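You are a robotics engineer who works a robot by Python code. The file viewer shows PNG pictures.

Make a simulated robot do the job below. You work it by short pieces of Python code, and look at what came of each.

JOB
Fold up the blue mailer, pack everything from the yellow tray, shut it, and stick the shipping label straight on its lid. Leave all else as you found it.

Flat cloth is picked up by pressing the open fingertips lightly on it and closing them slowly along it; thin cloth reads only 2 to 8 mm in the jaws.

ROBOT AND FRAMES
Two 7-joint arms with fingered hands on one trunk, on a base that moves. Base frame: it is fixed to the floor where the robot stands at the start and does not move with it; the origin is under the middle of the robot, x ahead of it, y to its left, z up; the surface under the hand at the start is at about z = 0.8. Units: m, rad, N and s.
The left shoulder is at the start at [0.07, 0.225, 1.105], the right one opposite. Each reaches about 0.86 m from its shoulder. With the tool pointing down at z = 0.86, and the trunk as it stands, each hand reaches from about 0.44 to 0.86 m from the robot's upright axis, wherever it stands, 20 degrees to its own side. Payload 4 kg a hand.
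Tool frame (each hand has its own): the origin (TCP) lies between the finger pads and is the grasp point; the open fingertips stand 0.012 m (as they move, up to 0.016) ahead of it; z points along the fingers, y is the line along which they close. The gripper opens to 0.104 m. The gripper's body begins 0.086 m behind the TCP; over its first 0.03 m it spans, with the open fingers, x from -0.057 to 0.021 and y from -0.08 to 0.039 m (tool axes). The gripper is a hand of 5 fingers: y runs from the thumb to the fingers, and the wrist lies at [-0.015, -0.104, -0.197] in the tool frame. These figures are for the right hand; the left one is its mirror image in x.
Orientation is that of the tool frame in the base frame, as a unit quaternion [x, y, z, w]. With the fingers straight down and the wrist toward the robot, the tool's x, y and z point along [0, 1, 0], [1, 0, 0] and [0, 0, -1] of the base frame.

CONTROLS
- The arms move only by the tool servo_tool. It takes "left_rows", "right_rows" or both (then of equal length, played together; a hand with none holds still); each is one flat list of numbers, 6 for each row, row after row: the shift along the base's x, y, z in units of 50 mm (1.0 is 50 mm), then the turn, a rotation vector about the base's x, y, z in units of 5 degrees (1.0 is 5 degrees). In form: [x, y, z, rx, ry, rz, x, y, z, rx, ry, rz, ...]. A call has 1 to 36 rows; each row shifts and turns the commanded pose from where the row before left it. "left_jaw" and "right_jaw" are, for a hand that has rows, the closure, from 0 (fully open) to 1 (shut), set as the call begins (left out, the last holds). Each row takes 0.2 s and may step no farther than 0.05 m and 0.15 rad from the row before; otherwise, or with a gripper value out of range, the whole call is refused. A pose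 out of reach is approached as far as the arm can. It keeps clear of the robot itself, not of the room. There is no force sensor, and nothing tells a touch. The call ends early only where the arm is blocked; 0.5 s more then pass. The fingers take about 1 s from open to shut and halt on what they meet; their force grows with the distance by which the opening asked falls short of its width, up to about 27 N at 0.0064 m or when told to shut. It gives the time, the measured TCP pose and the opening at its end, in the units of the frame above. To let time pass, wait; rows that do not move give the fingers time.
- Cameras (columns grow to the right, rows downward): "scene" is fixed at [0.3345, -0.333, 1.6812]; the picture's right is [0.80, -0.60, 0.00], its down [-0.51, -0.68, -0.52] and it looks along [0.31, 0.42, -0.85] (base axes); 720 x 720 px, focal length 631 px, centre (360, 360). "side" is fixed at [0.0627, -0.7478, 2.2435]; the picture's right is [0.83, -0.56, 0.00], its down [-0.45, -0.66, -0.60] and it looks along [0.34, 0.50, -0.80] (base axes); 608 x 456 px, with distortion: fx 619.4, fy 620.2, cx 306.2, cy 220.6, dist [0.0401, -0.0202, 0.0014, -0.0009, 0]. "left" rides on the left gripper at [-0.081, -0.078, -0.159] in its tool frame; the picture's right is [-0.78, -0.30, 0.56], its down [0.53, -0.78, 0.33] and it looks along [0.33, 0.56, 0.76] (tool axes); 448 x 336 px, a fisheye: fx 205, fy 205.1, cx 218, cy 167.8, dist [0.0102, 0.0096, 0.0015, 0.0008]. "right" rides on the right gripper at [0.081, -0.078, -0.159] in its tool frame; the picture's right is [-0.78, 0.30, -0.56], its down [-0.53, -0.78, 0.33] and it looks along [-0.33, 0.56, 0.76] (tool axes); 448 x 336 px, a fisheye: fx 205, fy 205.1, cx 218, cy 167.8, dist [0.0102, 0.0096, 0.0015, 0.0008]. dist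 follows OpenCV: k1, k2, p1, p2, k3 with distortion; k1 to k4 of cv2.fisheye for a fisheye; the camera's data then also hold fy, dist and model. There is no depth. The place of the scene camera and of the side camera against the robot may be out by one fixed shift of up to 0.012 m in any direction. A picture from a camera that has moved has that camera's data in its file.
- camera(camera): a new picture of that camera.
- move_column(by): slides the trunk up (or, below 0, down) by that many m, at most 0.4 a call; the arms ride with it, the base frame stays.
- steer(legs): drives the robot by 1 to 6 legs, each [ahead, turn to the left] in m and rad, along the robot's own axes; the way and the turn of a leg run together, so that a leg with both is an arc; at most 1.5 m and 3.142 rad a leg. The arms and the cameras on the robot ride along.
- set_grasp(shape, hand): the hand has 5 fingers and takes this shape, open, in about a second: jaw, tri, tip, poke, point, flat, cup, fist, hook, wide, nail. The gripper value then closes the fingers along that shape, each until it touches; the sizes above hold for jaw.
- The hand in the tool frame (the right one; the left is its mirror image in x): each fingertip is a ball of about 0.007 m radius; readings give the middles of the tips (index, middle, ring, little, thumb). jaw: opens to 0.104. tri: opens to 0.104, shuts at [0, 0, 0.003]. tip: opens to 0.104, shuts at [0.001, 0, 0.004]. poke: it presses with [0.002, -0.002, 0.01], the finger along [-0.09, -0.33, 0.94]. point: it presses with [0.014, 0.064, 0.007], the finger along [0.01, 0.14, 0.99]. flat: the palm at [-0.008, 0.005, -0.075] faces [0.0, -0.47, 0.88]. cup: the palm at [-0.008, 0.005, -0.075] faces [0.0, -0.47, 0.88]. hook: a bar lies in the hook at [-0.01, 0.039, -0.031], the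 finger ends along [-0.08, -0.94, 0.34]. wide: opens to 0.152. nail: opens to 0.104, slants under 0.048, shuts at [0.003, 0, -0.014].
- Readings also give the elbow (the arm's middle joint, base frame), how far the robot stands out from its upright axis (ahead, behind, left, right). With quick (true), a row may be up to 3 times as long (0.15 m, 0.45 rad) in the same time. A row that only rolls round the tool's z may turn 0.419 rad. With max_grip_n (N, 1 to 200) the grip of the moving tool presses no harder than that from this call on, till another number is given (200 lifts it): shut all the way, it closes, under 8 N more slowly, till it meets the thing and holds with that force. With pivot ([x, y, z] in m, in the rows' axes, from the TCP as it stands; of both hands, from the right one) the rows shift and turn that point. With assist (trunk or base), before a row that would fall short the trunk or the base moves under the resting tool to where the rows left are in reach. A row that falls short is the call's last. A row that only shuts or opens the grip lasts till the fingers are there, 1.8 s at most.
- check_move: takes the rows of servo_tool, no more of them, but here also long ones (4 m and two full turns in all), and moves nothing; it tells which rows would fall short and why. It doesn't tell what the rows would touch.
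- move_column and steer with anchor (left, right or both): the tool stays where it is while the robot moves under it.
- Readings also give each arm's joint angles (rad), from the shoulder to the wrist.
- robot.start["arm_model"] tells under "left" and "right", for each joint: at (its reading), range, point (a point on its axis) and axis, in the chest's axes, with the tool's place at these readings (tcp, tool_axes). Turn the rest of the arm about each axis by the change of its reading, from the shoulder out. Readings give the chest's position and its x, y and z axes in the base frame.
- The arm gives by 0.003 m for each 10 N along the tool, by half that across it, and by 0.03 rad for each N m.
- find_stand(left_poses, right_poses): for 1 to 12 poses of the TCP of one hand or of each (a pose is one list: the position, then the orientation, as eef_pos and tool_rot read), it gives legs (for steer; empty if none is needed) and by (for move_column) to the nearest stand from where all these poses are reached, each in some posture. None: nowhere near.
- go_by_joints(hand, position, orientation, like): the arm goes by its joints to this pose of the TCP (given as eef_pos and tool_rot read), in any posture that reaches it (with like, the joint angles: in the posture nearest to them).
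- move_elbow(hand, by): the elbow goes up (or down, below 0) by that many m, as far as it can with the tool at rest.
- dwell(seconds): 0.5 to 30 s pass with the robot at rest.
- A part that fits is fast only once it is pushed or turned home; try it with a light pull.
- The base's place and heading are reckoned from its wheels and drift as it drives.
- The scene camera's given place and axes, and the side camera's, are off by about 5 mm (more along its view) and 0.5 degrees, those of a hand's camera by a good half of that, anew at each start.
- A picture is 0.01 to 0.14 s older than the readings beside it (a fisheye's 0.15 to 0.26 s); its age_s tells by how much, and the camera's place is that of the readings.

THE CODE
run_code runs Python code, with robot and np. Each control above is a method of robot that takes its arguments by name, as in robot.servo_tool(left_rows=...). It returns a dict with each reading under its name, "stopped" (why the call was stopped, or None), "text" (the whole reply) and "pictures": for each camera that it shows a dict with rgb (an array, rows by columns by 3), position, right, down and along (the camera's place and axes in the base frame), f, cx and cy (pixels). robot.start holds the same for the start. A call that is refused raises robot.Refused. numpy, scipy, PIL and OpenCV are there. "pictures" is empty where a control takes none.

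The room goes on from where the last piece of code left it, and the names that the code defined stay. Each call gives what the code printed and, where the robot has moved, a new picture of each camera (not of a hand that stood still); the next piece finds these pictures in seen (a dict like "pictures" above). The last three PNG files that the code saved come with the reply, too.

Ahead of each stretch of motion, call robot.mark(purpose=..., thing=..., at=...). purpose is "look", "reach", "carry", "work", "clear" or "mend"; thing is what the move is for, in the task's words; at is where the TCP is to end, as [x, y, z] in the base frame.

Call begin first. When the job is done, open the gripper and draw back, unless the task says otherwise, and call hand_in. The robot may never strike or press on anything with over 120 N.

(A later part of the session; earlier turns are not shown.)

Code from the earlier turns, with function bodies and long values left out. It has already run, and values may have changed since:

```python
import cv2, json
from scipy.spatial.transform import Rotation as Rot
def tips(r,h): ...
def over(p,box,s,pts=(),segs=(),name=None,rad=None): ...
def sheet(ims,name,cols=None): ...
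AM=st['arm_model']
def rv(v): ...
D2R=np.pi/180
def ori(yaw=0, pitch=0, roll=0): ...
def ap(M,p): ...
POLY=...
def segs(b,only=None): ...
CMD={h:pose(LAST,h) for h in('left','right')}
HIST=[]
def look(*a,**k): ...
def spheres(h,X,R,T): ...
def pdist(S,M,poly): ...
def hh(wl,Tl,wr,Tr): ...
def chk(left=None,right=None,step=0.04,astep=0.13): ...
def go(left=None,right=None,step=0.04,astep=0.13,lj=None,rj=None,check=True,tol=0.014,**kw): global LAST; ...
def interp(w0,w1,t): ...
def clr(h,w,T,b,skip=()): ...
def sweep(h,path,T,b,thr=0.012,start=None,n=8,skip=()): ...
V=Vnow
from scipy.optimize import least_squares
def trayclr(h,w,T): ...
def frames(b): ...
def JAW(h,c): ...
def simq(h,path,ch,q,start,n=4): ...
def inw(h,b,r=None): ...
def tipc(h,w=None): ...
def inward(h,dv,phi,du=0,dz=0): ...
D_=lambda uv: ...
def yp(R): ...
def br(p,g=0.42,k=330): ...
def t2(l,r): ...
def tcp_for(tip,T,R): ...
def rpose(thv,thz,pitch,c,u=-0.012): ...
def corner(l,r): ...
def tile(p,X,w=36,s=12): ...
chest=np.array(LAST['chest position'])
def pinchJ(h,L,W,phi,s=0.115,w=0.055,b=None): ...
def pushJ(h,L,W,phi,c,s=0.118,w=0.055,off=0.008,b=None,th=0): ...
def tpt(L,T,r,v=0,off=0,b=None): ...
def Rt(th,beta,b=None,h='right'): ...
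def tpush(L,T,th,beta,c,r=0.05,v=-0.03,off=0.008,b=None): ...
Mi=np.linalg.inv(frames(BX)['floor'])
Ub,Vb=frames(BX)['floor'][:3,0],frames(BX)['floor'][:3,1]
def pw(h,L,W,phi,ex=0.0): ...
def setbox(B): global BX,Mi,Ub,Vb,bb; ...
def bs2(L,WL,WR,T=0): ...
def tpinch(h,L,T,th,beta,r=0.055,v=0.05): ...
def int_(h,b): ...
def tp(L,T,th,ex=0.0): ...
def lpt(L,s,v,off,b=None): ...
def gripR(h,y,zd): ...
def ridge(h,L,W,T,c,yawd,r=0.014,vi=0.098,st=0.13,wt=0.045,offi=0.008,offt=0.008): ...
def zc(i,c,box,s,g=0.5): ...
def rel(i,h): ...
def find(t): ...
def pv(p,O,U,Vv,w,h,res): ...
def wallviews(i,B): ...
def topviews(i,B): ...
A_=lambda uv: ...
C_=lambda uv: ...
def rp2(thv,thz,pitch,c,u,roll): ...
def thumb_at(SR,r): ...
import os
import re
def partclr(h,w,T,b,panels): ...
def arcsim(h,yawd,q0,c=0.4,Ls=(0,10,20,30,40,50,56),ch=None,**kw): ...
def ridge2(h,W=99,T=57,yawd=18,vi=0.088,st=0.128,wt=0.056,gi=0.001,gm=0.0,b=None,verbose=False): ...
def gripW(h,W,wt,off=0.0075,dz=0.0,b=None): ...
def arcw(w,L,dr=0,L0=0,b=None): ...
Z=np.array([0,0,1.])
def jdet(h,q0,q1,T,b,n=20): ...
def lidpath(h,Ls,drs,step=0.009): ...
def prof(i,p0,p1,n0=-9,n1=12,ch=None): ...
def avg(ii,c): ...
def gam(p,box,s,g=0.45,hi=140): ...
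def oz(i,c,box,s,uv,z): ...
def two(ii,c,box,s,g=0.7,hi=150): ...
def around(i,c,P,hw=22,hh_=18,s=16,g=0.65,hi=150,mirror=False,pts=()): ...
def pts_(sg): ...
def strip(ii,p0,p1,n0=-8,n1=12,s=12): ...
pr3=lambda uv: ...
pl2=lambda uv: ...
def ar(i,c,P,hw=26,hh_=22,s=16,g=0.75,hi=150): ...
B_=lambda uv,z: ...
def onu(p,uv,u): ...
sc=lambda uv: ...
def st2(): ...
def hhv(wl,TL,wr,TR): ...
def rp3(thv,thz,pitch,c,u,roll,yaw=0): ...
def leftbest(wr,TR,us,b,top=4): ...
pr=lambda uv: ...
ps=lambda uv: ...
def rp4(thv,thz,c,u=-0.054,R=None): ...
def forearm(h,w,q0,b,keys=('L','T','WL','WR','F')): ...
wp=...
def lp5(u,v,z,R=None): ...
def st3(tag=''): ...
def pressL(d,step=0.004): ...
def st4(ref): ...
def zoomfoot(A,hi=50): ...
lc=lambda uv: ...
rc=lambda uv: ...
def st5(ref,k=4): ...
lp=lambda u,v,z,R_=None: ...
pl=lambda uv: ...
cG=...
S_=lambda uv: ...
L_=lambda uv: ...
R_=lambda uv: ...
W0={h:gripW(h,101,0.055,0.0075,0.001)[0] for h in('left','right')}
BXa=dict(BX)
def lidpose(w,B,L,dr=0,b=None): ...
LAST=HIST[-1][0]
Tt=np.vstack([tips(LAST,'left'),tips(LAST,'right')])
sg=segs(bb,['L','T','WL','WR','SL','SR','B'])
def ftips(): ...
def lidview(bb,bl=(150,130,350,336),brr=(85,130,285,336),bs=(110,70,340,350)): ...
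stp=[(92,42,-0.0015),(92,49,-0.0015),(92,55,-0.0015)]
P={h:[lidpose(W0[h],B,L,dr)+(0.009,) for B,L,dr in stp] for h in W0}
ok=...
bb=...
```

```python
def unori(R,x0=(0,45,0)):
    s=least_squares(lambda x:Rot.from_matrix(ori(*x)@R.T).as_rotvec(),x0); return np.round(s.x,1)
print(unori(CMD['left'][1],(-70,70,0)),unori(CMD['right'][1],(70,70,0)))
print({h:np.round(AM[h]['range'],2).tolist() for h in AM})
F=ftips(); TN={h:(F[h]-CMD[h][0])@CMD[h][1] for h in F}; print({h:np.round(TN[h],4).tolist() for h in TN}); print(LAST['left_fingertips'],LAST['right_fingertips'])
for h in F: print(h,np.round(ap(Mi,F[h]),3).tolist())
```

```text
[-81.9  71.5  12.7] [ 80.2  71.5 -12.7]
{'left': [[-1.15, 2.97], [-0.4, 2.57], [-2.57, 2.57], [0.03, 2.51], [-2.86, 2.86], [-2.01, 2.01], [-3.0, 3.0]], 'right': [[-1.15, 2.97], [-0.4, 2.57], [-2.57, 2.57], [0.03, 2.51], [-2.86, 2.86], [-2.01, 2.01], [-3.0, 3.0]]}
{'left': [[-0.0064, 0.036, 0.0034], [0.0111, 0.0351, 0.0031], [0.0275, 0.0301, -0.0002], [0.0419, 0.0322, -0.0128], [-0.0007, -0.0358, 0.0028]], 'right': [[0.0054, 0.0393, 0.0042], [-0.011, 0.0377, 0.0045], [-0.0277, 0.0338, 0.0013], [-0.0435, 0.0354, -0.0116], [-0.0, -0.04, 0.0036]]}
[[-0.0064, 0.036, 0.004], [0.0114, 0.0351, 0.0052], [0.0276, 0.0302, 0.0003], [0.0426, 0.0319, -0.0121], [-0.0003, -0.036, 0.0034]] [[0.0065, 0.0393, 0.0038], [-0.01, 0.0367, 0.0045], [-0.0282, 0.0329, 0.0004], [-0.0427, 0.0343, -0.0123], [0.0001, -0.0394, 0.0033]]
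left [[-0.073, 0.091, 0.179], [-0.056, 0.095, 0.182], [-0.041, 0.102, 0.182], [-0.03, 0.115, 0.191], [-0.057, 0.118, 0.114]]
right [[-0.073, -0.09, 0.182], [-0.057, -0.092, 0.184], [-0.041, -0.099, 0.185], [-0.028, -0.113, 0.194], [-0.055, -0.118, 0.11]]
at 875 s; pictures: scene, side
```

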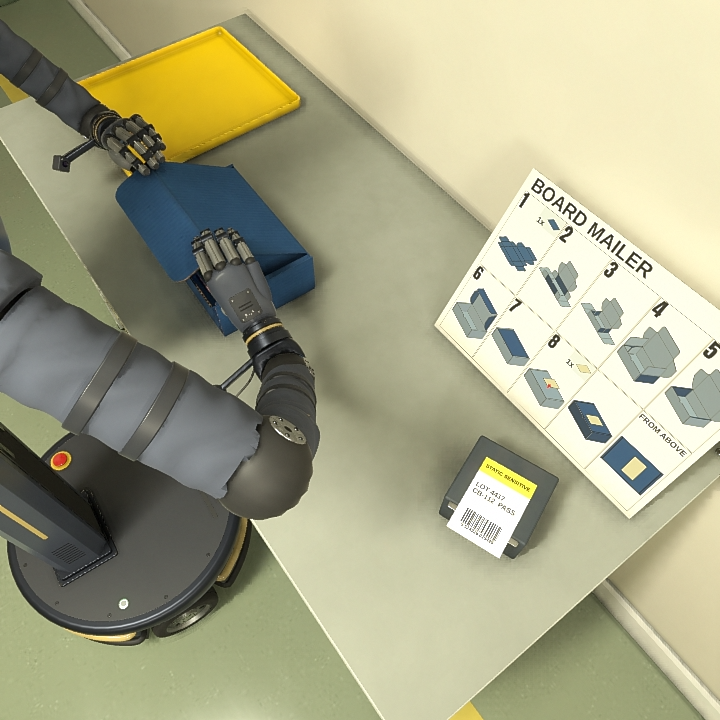

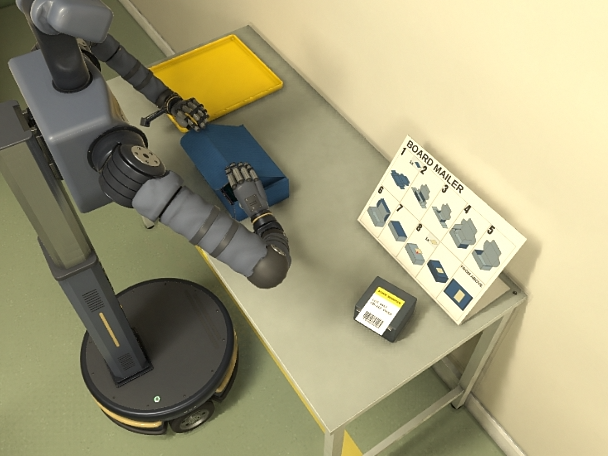

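```python
BXa['B']=92
def bl(L,T=57,W=90): return dict(BXa,B=92,L=L,T=T,WL=W,WR=W)
def touch(h,R,Tt,b,panel,a,v,ref,gap=0.0):
    G=frames(b)[panel]; nrm=-G[:3,2]; X=ap(G,(a,v,-0.0085))-R@Tt[ref]
    for _ in range(4):
        S,N=spheres(h,X,R,Tt); d,q=pdist(S,G,POLY[panel]); m=np.array([n[0]=='f' for n in N]); X=X+nrm*(gap-d[m].min())
    return (X,R)
def rel(h,ang,L):
    w=lidpose(W0[h],92,L,-0.0015); p=w[0]+w[1]@TN[h][1]; Rr=rv(Ub*(ang*D2R)*(1 if h=='left' else -1))
    return (p+Rr@(w[0]-p),Rr@w[1])
for h in('left','right'):
    w=rel(h,17,57); print(h,unori(w[1],(-70 if h=='left' else 70,60,0)),np.round([ap(Mi,w[0]+w[1]@t) for t in TN[h]],3).tolist(),partclr(h,w,TN[h],bl(57),['L','T','WL' if h=='left' else 'WR','SL','SR']))
JL=JAW('left',0.1)
for yaw_,pit,rol in((-80,45,0),(-80,38,0),(-85,35,-8),(-90,32,-8),(-75,42,-10)):
    R=ori(yaw_,pit,rol); out=[]
    q_=LAST['left_joint angles']
    for L in(57,69):
        w=touch('left',R,JL,bl(L),'L',0.108,0.07,0); o=simq('left',[w],chest,q_,CMD['left'] if L==57 else wp,8)[-1]; q_=o[0]; wp=w
        c=partclr('left',w,JL,bl(L),['L','WL','SL','T']); print((yaw_,pit,rol),L,np.round(q_,2),{k:{str(a):v for a,v in d.items()} for k,d in c.items() if d},'tab',round(clr('left',w,JL,bl(L))['table'][0]*1e3),'tray',round(trayclr('left',w,JL)[0]*1e3))
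JR=JAW('right',cG)
for yaw_,pit,rol in((40,50,0),(30,50,0),(20,55,0),(45,55,-15),(30,60,-10)):
    R=ori(yaw_,pit,rol); q_=LAST['right_joint angles']; wp=CMD['right']
    for L,T_ in((57,57),(57,110),(69,106)):
        w=touch('right',R,JR,bl(L,T_),'T',0.047,0.03,1); o=simq('right',[w],chest,q_,wp,10)[-1]; q_=o[0]; wp=w
        c=partclr('right',w,JR,bl(L,T_),['L','T','F']); print((yaw_,pit,rol),L,T_,np.round(q_,2),np.round(o[2],2),{k:{str(a):v for a,v in d.items()} for k,d in c.items() if d},'tab',round(clr('right',w,JR,bl(L,T_))['table'][0]*1e3))
```

```text
left [-86.6  54.3  16.6] [[-0.077, 0.093, 0.173], [-0.06, 0.095, 0.177], [-0.044, 0.101, 0.18], [-0.033, 0.111, 0.192], [-0.058, 0.136, 0.119]] {'L': {np.str_('f0'): 4, np.str_('f1'): -3, np.str_('f2'): 7}, 'T': {np.str_('f0'): -4, np.str_('f1'): -3, np.str_('f2'): 13}, 'WL': {np.str_('f2'): 18, np.str_('tht'): 5}, 'SL': {}, 'SR': {}}
right [ 84.9  54.3 -16.6] [[-0.076, -0.091, 0.176], [-0.06, -0.092, 0.179], [-0.044, -0.098, 0.182], [-0.032, -0.109, 0.195], [-0.056, -0.139, 0.116]] {'L': {np.str_('f0'): 4, np.str_('f1'): -2, np.str_('f2'): 10}, 'T': {np.str_('f0'): -1, np.str_('f1'): -1, np.str_('f2'): 14}, 'WR': {np.str_('tht'): 8}, 'SL': {}, 'SR': {}}
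(-80, 45, 0) 57 [ 0.86  1.1  -1.73  1.56  0.18  0.86  0.64] {'L': {'f0': 0, 'palm': 18, 'f1': 8, 'f2': 19}, 'WL': {'f0': 18, 'palm': 18, 'tht': 16}, 'SL': {'th': 18, 'tht': 6}} tab 65 tray 100
(-80, 45, 0) 69 [ 0.81  1.08 -1.72  1.53  0.2   0.88  0.59] {'L': {'f0': 0, 'f1': 5, 'f2': 13}, 'WL': {'tht': 16}, 'SL': {'th': 18, 'tht': 6}} tab 45 tray 80
(-80, 38, 0) 57 [ 0.95  1.15 -1.77  1.66  0.08  0.72  0.76] {'L': {'f0': 0, 'f1': 8, 'f2': 20}, 'SL': {'tht': 15}} tab 75 tray 116
(-80, 38, 0) 69 [ 0.89  1.13 -1.77  1.64  0.1   0.73  0.7 ] {'L': {'f0': 0, 'f1': 5, 'f2': 14}, 'SL': {'tht': 14}} tab 55 tray 102
(-85, 35, -8) 57 [ 1.07  1.09 -1.86  1.59 -0.05  0.82  1.02] {'L': {'f0': 0, 'f1': 6, 'f2': 16}, 'SL': {'tht': 18}} tab 79 tray 117
(-85, 35, -8) 69 [ 1.02  1.08 -1.85  1.57 -0.03  0.81  0.97] {'L': {'f0': 0, 'f1': 3, 'f2': 9}, 'SL': {'tht': 17}} tab 59 tray 106
(-90, 32, -8) 57 [ 1.15  1.05 -1.9   1.55 -0.16  0.87  1.12] {'L': {'f0': 0, 'f1': 6, 'f2': 16}} tab 84 tray 118
(-90, 32, -8) 69 [ 1.09  1.04 -1.89  1.54 -0.14  0.86  1.06] {'L': {'f0': 0, 'f1': 2, 'f2': 10}} tab 64 tray 107
(-75, 42, -10) 57 [ 0.88  1.14 -1.76  1.64  0.23  0.76  0.78] {'L': {'f0': 0, 'f1': 5, 'f2': 14}, 'WL': {'tht': 15}, 'SL': {'th': 17, 'tht': 5}} tab 69 tray 105
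(-75, 42, -10) 69 [ 0.82  1.11 -1.76  1.61  0.25  0.78  0.73] {'L': {'f0': 0, 'f1': 2, 'f2': 8}, 'WL': {'tht': 15}, 'SL': {'th': 17, 'tht': 5}} tab 49 tray 86
(40, 50, 0) 57 57 [-0.08  0.53 -1.29  2.06  1.65  0.59 -1.57] [ 0.2  -0.01  1.02] {'T': {'f0': 6, 'f1': 1, 'f2': 0, 'f3': 9}} tab 96
(40, 50, 0) 57 110 [-0.03  0.51 -1.29  1.94  1.57  0.57 -1.4 ] [ 0.22 -0.    1.01] {'T': {'f0': 20, 'f1': 8, 'f2': 0, 'f3': 2}} tab 65
(40, 50, 0) 69 106 [-0.01  0.49 -1.35  1.81  1.41  0.63 -1.22] [0.22 0.   1.01] {'L': {'f2': 16, 'f3': 18}, 'T': {'f1': 9, 'f2': 0, 'f3': 1}, 'F': {'f0': 14, 'f1': 6, 'f2': 8, 'f3': 18}} tab 29
(30, 50, 0) 57 57 [-0.15  0.43 -1.31  2.01  1.59  0.77 -1.61] [0.18 0.03 1.  ] {'T': {'f0': 4, 'f1': 0, 'f2': 0, 'f3': 11}} tab 95
(30, 50, 0) 57 110 [-0.1   0.41 -1.3   1.89  1.56  0.75 -1.49] [0.2  0.03 1.  ] {'T': {'f0': 15, 'f1': 6, 'f2': 0, 'f3': 6}} tab 65
(30, 50, 0) 69 106 [-0.08  0.4  -1.34  1.77  1.45  0.79 -1.33] [0.2  0.04 1.  ] {'L': {'f2': 18}, 'T': {'f0': 15, 'f1': 6, 'f2': 0, 'f3': 4}, 'F': {'f0': 10, 'f1': 5, 'f2': 8, 'f3': 18}} tab 29
(20, 55, 0) 57 57 [-0.2   0.31 -1.33  1.86  1.37  0.95 -1.48] [0.16 0.07 0.99] {'T': {'f0': 3, 'f1': 0, 'f2': 1, 'f3': 12}} tab 90
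(20, 55, 0) 57 110 [-0.14  0.29 -1.31  1.75  1.37  0.94 -1.38] [0.18 0.07 0.99] {'T': {'f0': 9, 'f1': 3, 'f2': 0, 'f3': 9}} tab 60
(20, 55, 0) 69 106 [-0.12  0.27 -1.34  1.61  1.3   1.   -1.25] [0.19 0.08 0.99] {'T': {'f0': 10, 'f1': 3, 'f2': 0, 'f3': 8}, 'F': {'f0': 7, 'f1': 4, 'f2': 8, 'f3': 17}} tab 24
(45, 55, -15) 57 57 [-0.15  0.54 -1.16  2.    1.25  0.41 -1.43] [ 0.18 -0.01  1.02] {'T': {'f0': 2, 'f1': 0, 'f2': 3, 'f3': 14}} tab 90
(45, 55, -15) 57 110 [-0.05  0.52 -1.22  1.87  1.18  0.47 -1.28] [ 0.21 -0.    1.01] {'T': {'f0': 19, 'f1': 8, 'f2': 0, 'f3': 3}, 'F': {'tht': 17}} tab 60
(45, 55, -15) 69 106 [-0.    0.51 -1.31  1.74  1.08  0.58 -1.15] [0.22 0.   1.01] {'L': {'f3': 18}, 'T': {'f1': 9, 'f2': 0, 'f3': 2}, 'F': {'f0': 12, 'f1': 6, 'f2': 12}} tab 24
(30, 60, -10) 57 57 [-0.14  0.42 -1.31  1.87  1.22  0.79 -1.42] [0.18 0.03 1.  ] {'T': {'f0': 2, 'f1': 0, 'f2': 3, 'f3': 14}} tab 86
(30, 60, -10) 57 110 [-0.07  0.39 -1.31  1.74  1.2   0.81 -1.3 ] [0.2  0.04 1.  ] {'T': {'f0': 13, 'f1': 4, 'f2': 0, 'f3': 8}} tab 55
(30, 60, -10) 69 106 [-0.05  0.36 -1.36  1.6   1.13  0.89 -1.19] [0.21 0.04 0.99] {'T': {'f0': 14, 'f1': 5, 'f2': 0, 'f3': 6}, 'F': {'f0': 7, 'f1': 5, 'f2': 10}} tab 19
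at 875 s; pictures: none, as the robot has not moved
```

```python
P={h:[rel(h,6,55.7)+(0.012,),rel(h,12,56.4)+(0.012,),rel(h,17,57)+(0.012,)] for h in('left','right')}
robot.mark(purpose='work',thing="the lid's two wings (let them settle against the side walls)",at=[float(x) for x in P['right'][-1][0]])
go(left=P['left'],right=P['right'],astep=0.06)
lidview(bl(57),bs=(90,90,340,370))
```

```text
6 rows: every row is in reach
left t 876.9 pos [0.5212 0.5389 0.9495] err mm [-0.1  1.1  0.3] deg [-0.1  0.1  0.4] gap 0.0656 q [0.764, 1.22, -1.693, 1.696, 0.164, 1.058, 0.283] el [0.3487, 0.8893, 1.2122]
right t 876.9 pos [0.5185 0.3024 0.9495] err mm [ 0.7 -0.4 -0.5] deg [-0.1  0.   0. ] gap 0.067 q [0.96, 0.941, -1.897, 1.78, 0.328, 0.78, 0.168] el [0.3817, -0.1221, 1.1864]
left [[0.189, 0.089, 0.004], [0.177, 0.091, -0.008], [0.167, 0.095, -0.022], [0.164, 0.106, -0.037], [0.14, 0.14, 0.047]]
right [[0.188, -0.09, 0.004], [0.177, -0.09, -0.008], [0.167, -0.094, -0.023], [0.164, -0.106, -0.037], [0.139, -0.139, 0.045]]
at 877 s; pictures: scene, right, left, side, a.png, b.png
```

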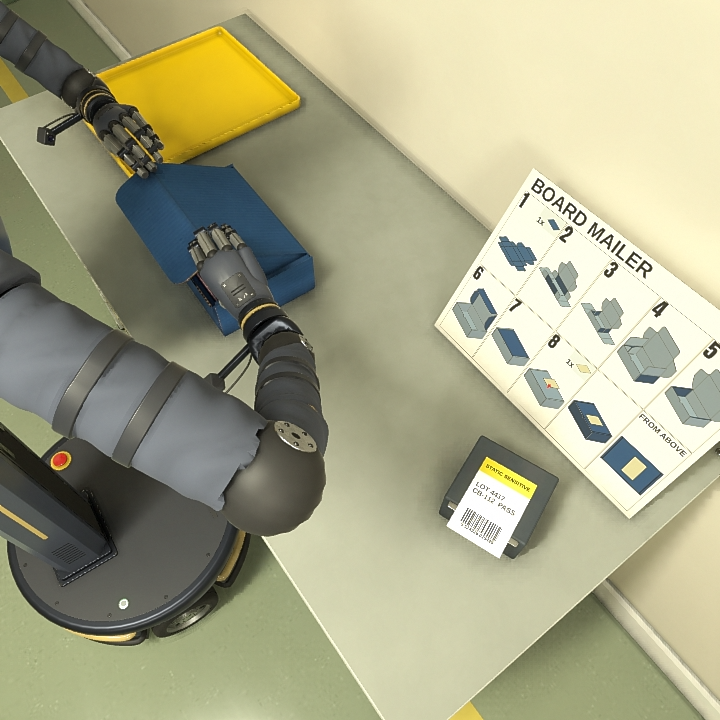

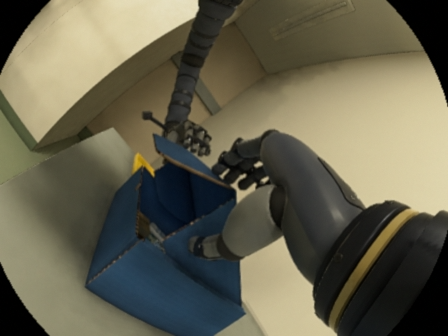

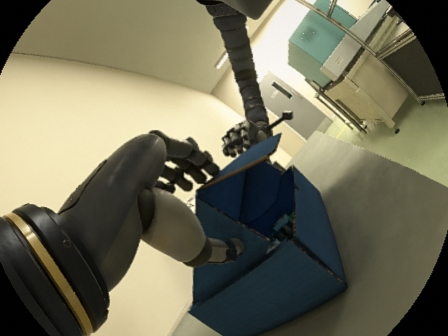

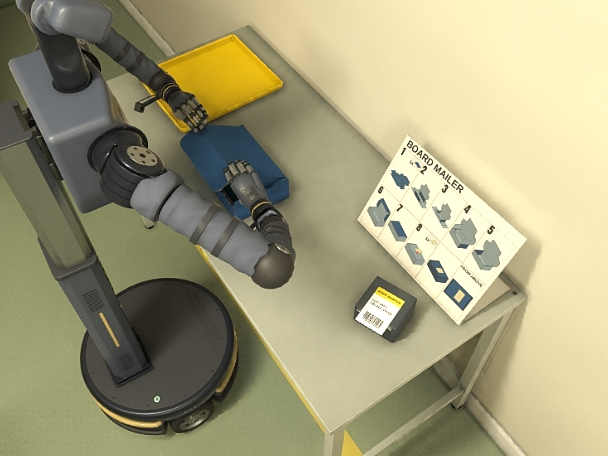

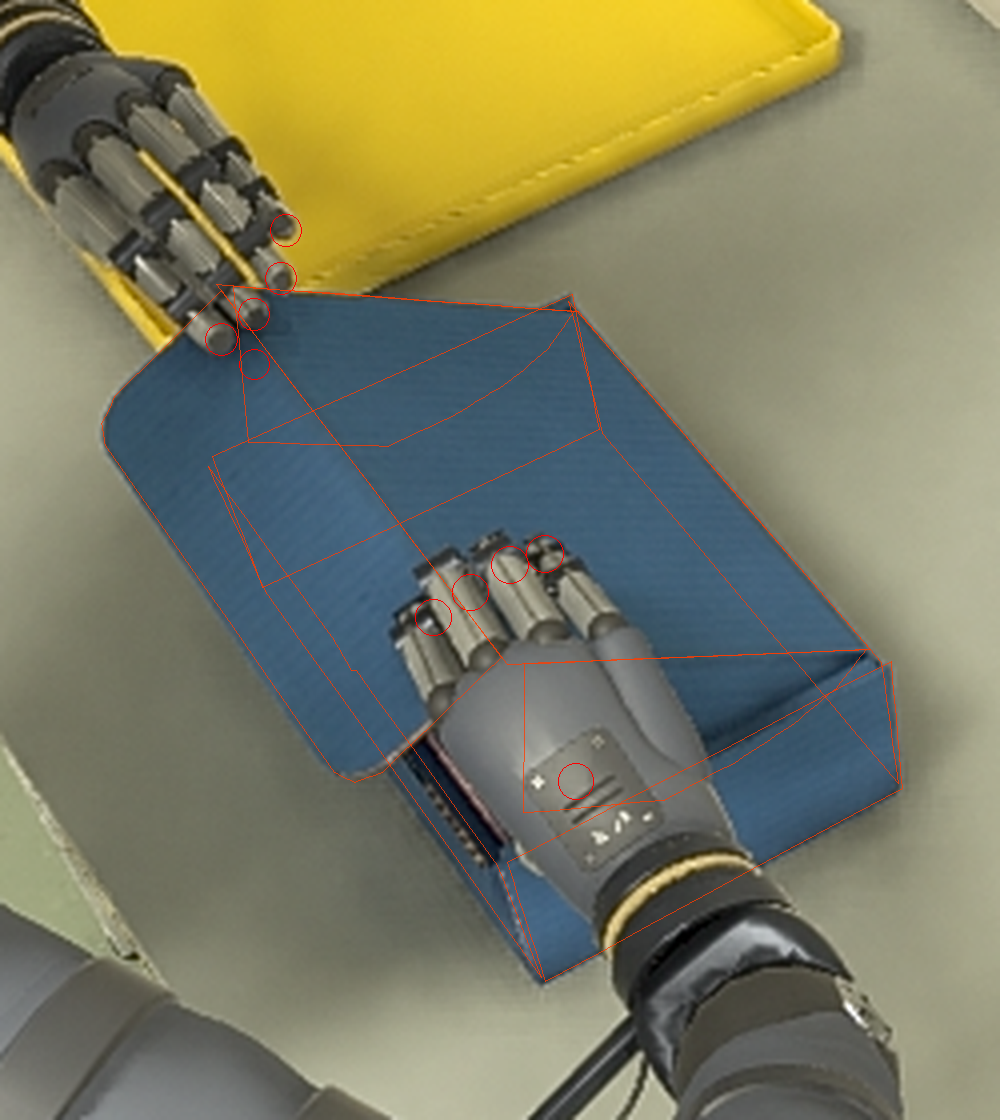

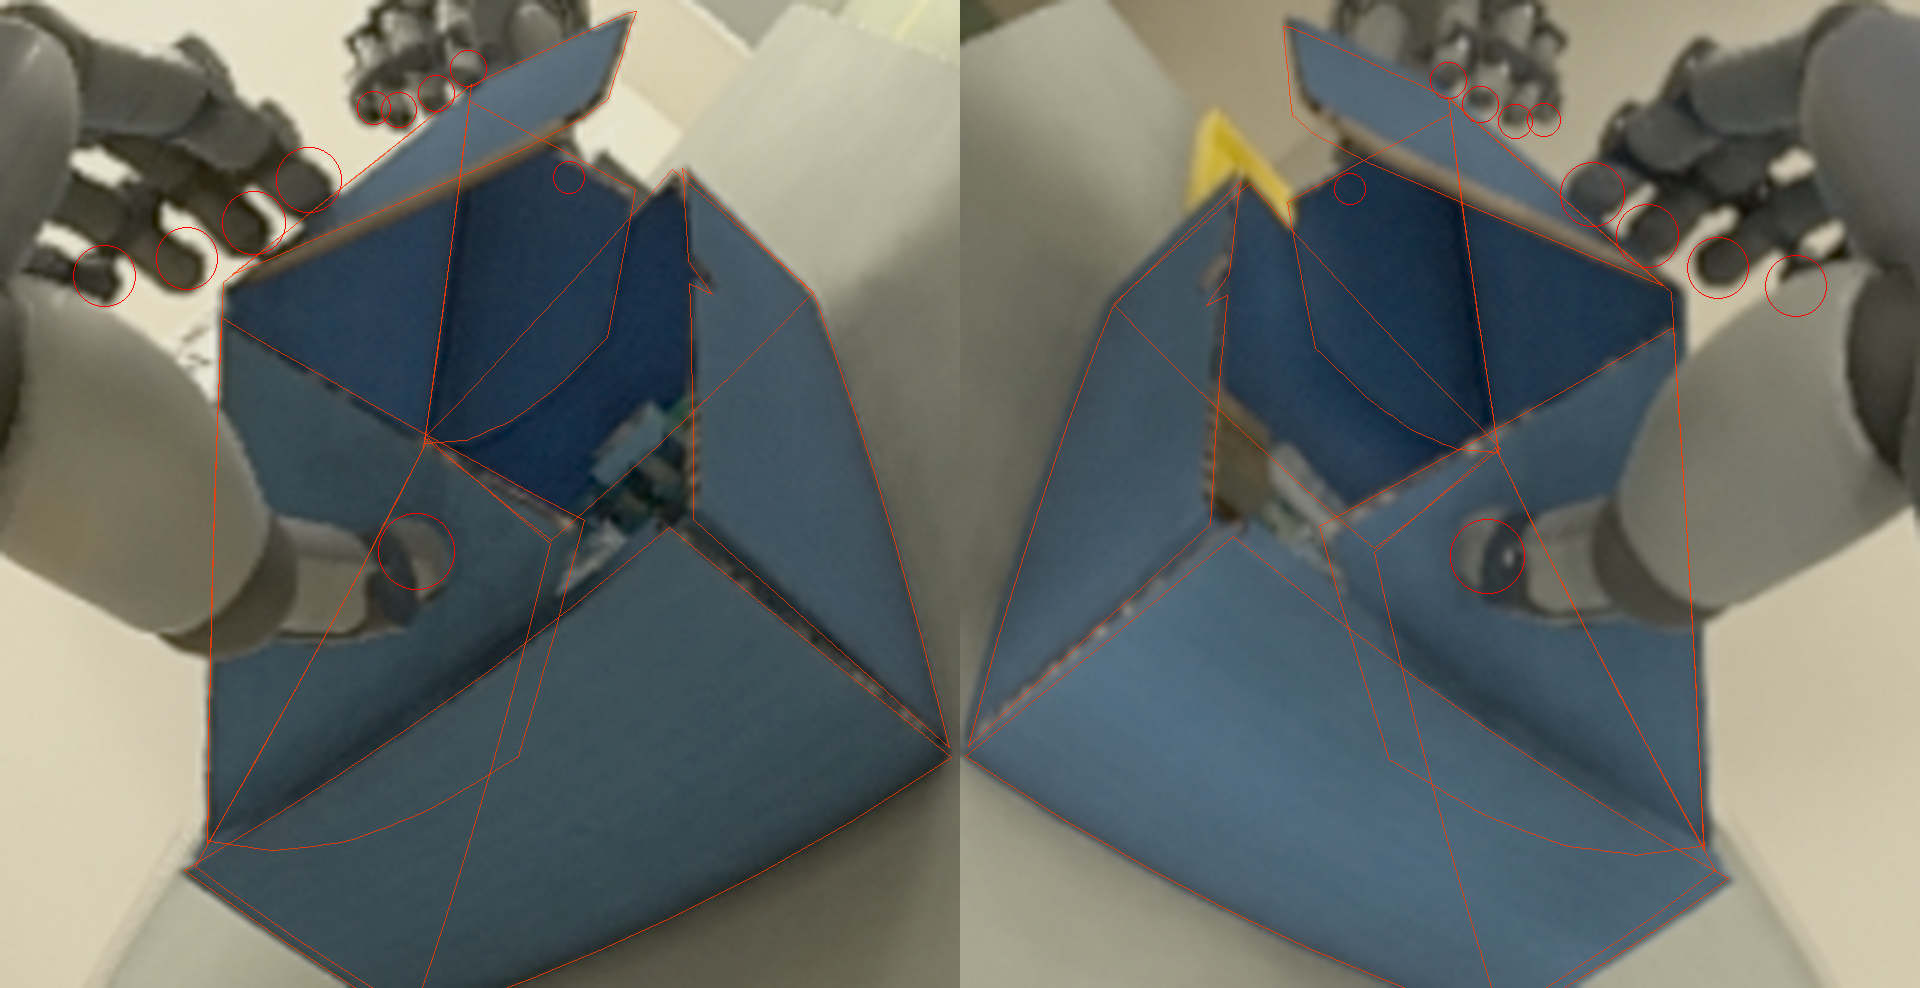

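```python
JL=JAW('left',0.1); RL=ori(-85,35,-8); nL=-frames(bl(57))['L'][:3,2]
HL=lambda L,gap=0.0: touch('left',RL,JL,bl(L),'L',0.108,0.06,0,gap)
X,R=CMD['left']
la=(X+0.002*nL+0.012*Ub+0.002*Vb,interp(CMD['left'],HL(57),0.3)[1]); h8=HL(57,0.008); lb=interp(la,h8,0.55); lb=(lb[0]+0.004*nL+0.004*Vb,lb[1])
PLh=[la,lb,h8,HL(57.3)+(0.004,)]
sweep('left',PLh,JL,bl(57),0.02)
print([np.round(o[0],2) for o in simq('left',PLh,chest,LAST['left_joint angles'],CMD['left'])])
JR=JAW('right',0.3); RR=ori(38,52,-5)
HR=lambda L,T_,r=0.047,gap=0.0,v=0.04: touch('right',RR,JR,bl(L,T_),'T',r,v,1,gap)
X,R=CMD['right']; tg=HR(57.3,57,gap=0.012)
ra=(X+0.008*Z-0.012*Ub-0.008*Vb,interp(CMD['right'],tg,0.1)[1])
rb=(X+0.008*Z-0.062*Ub-0.006*Vb,interp(CMD['right'],tg,0.45)[1])
rc_=(tg[0]-0.11*Vb-0.012*Ub+0.012*Z,interp(CMD['right'],tg,0.8)[1])
PRt=[ra,rb,rc_,tg]
sweep('right',PRt,JR,bl(57.3),0.025)
for o in simq('right',PRt,chest,LAST['right_joint angles'],CMD['right'],8): print(np.round(o[0],2),np.round(o[2],2))
print(hh(HL(57.3),JL,tg,JR),hh(HL(57.3),JL,HR(57.3,110),JR),hh(HL(69),JL,HR(69,106),JR))
chk(right=PRt+[HR(57.3,85),HR(57.3,110),HR(69,106)]); chk(left=PLh+[HL(69)])
```

```text
l 0 [0.534 0.54  0.951] L:f0 5o@0.9 | T:f0 5o@0.9 | WL:tht 18o@0.1 | SL:tht 18o@0.1
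l 1 [0.564 0.536 0.94 ] L:f0 6o@0.1 | T:f0 6o@0.1
l 2 [0.585 0.525 0.925] L:f0 8o@1.0 | WL:tht 18o@1.0 | SL:tht 9o@1.0 | IL:tht 15i@1.0
l 3 [0.581 0.525 0.917] L:f0 -1o@1.0 | WL:tht 18o@0.6 | EFL:tht 15o@1.0 | SL:tht 8o@1.0 | IL:tht 14i@1.0
[array([ 0.86,  1.23, -1.72,  1.72,  0.1 ,  0.95,  0.51]), array([ 0.99,  1.17, -1.79,  1.67,  0.01,  0.85,  0.81]), array([ 1.09,  1.08, -1.86,  1.61, -0.06,  0.79,  1.05]), array([ 1.07,  1.08, -1.86,  1.6 , -0.05,  0.79,  1.02])]
r 0 [0.506 0.295 0.958] L:f1 4o@0.1 | T:f1 4o@0.1 | WR:tht 13o@0.1 | SR:tht 23o@0.1
r 1 [0.456 0.298 0.958] L:f1 13o@0.1 | T:f1 13o@0.1 | WR:tht 21o@0.1
r 2 [0.426 0.34  0.951] 
r 3 [0.44  0.449 0.939] T:f1 12o@1.0
[ 0.89  1.02 -1.86  1.88  0.4   0.72  0.08] [ 0.36 -0.13  1.19]
[ 0.48  1.12 -1.64  2.1   0.81  0.59 -0.46] [ 0.29 -0.15  1.16]
[ 0.08  0.95 -1.45  2.19  1.3   0.65 -1.15] [ 0.23 -0.11  1.1 ]
[-0.04  0.5  -1.39  2.03  1.6   0.7  -1.62] [0.21 0.   1.01]
f0-f2 101 f0-f2 72 f0-f2 75
13 rows: every row is in reach
10 rows: every row is in reach
at 877 s; pictures: scene, side
```

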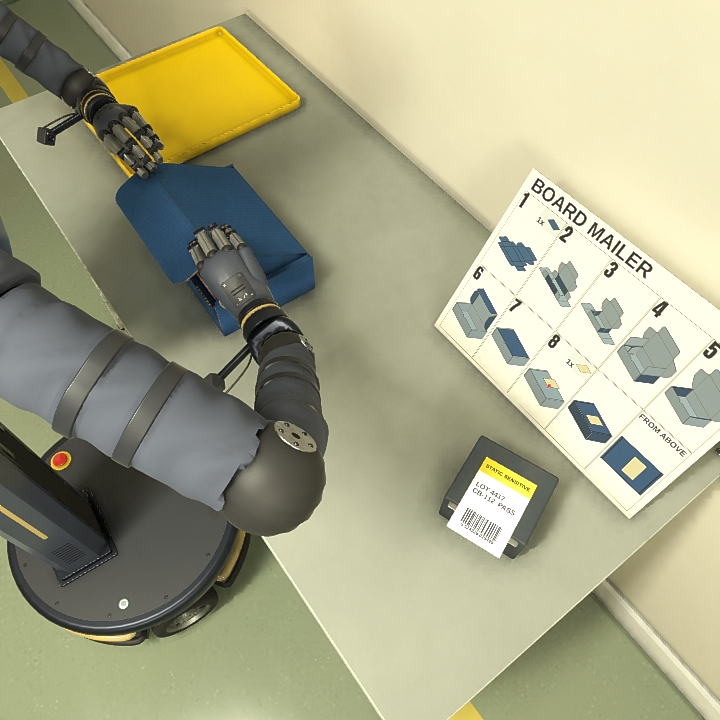

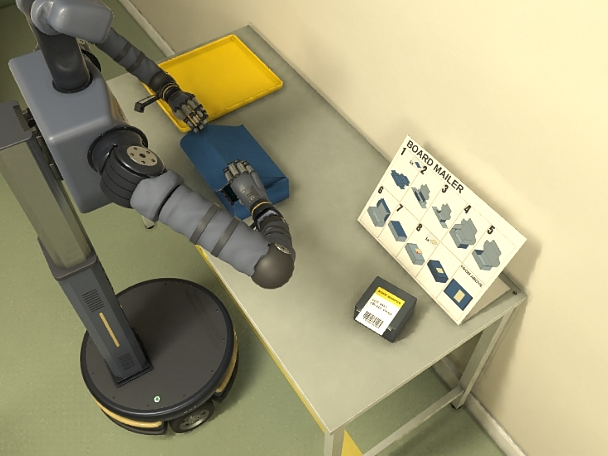

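```python
X,R=CMD['left']
robot.mark(purpose='reach',thing="the mailer's lid (hold it down)",at=[float(x) for x in HL(57.3)[0]])
go(left=[(X+0.003*nL,R),(la[0]+0.002*nL,la[1],0.012),lb+(0.02,),h8+(0.02,),HL(57.3)+(0.004,)],lj=0.1,max_grip_n=200)
lidview(bl(57.3),bl=(100,60,400,336),brr=(85,100,285,336),bs=(90,90,340,370))
```

```text
10 rows: every row is in reach
left t 879.4 pos [0.582  0.5264 0.9175] err mm [1.1 1.  0.1] deg [-0.1  0.1  0.6] gap 0.0932 q [1.047, 1.087, -1.829, 1.611, -0.065, 0.782, 1.037] el [0.4054, 0.8686, 1.2215]
left [[0.108, 0.059, -0.008], [0.093, 0.062, -0.014], [0.078, 0.064, -0.023], [0.071, 0.078, -0.041], [0.087, 0.148, 0.052]]
right [[0.188, -0.091, 0.003], [0.177, -0.09, -0.009], [0.167, -0.094, -0.024], [0.163, -0.106, -0.038], [0.139, -0.139, 0.045]]
at 879 s; pictures: scene, left, side, a.png
```

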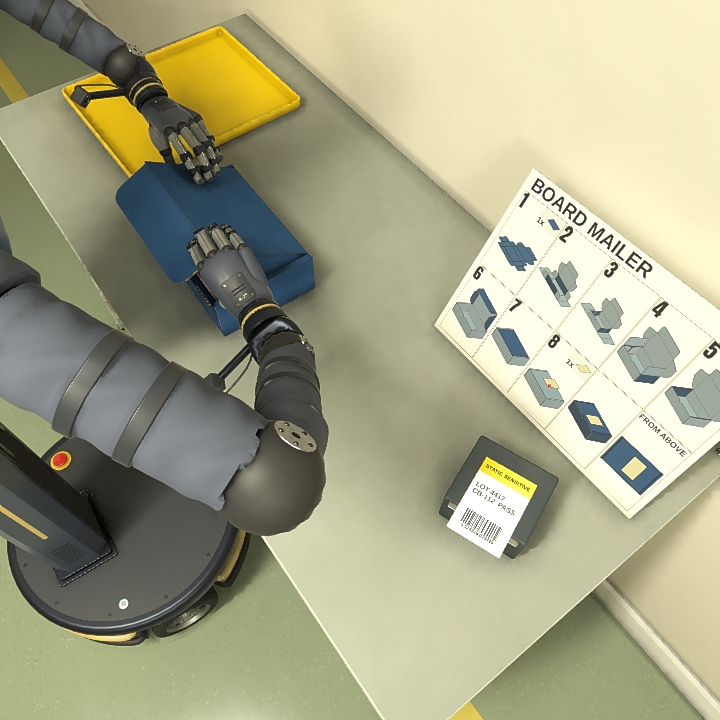

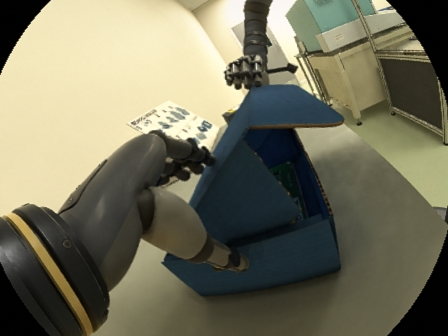

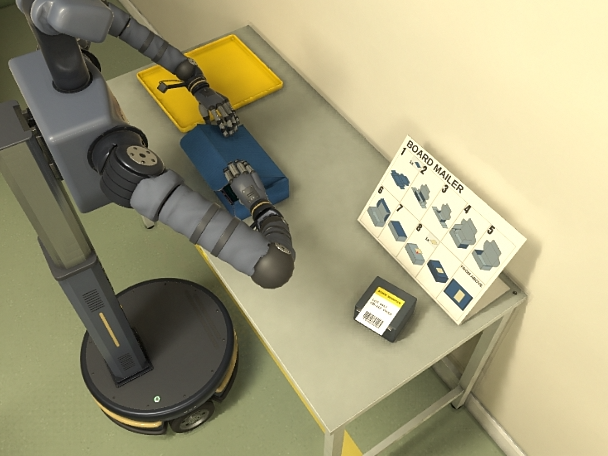

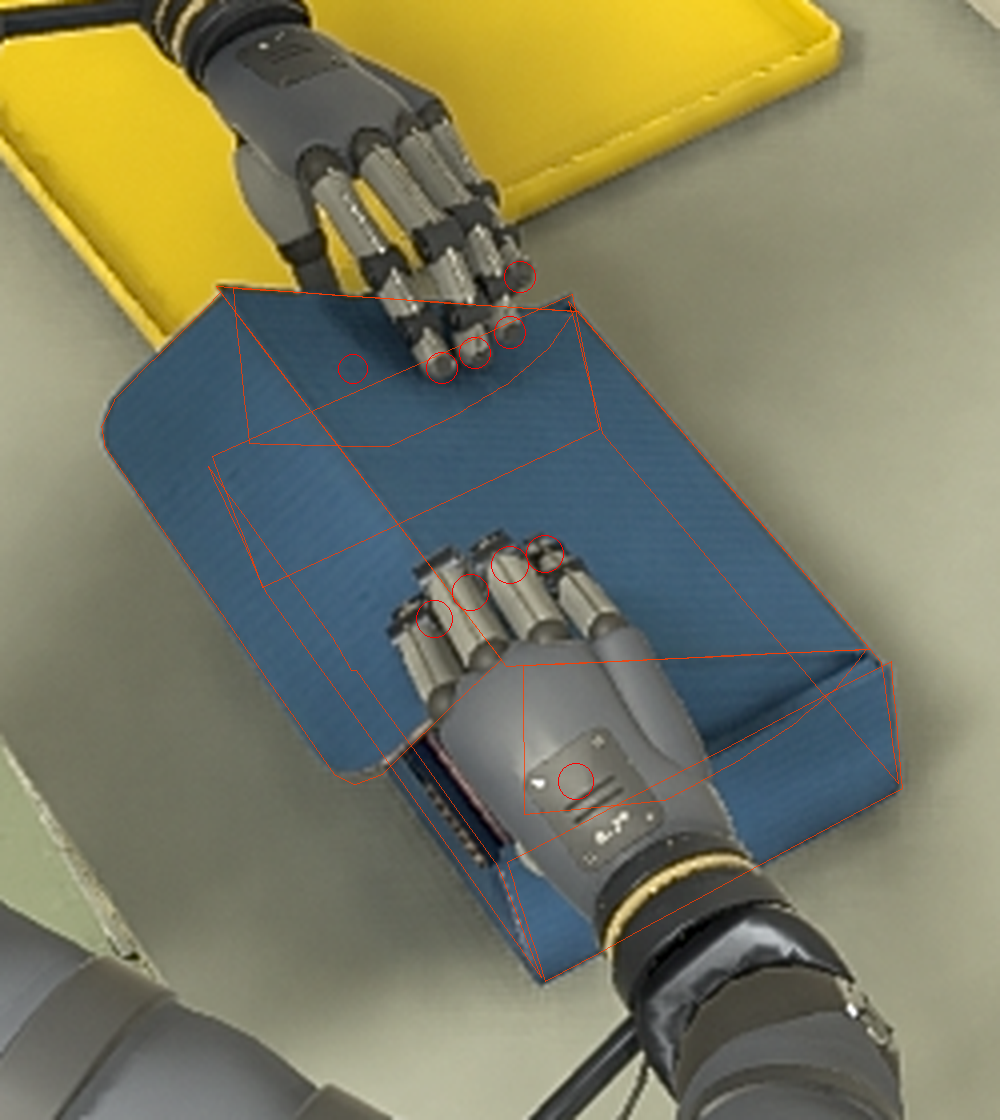

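```python
robot.mark(purpose='reach',thing="the lid's tuck flap",at=[float(x) for x in tg[0]])
go(right=[ra+(0.008,),rb+(0.03,),rc_,tg],rj=0.3,max_grip_n=200)
def sideview(bb,bl_=(190,50,380,290),brr=(60,80,300,320),bs=(90,120,340,380)):
    look(bb); look(bb); F=ftips(); Tt=np.vstack([F['left'],F['right']]); sg=segs(bb,['L','T','WL','SL','SR','B','F'])
    over(br(V['scene'],0.8,255),bs,4,Tt,sg,'a.png',rad=.007)
    sheet([over(br(V['left'],0.6,230),bl_,4.6,Tt,sg,rad=.007),over(br(V['right'],0.6,230),brr,4.1,Tt,sg,rad=.007)],'b.png'); os.remove('c.png')
    G=frames(bb); print('left/L',np.round(ap(np.linalg.inv(G['L']),F['left'][:2]),4).tolist(),'right/T',np.round(ap(np.linalg.inv(G['T']),F['right'][:4]),4).tolist())
sideview(bl(57))
```

```text
12 rows: every row is in reach
right t 882.4 pos [0.4419 0.447  0.9418] err mm [ 1.8 -2.3  3. ] deg [0.1 0.  0.5] gap 0.0735 q [-0.059, 0.506, -1.354, 2.044, 1.6, 0.663, -1.623] el [0.2054, 0.0025, 1.013]
left/L [[0.1078, 0.0594, -0.0073], [0.0931, 0.0616, -0.0138]] right/T [[0.057, 0.0546, -0.0232], [0.0474, 0.0407, -0.0196], [0.0387, 0.0259, -0.0187], [0.0327, 0.0089, -0.0281]]
at 882 s; pictures: scene, right, side, a.png, b.png
```

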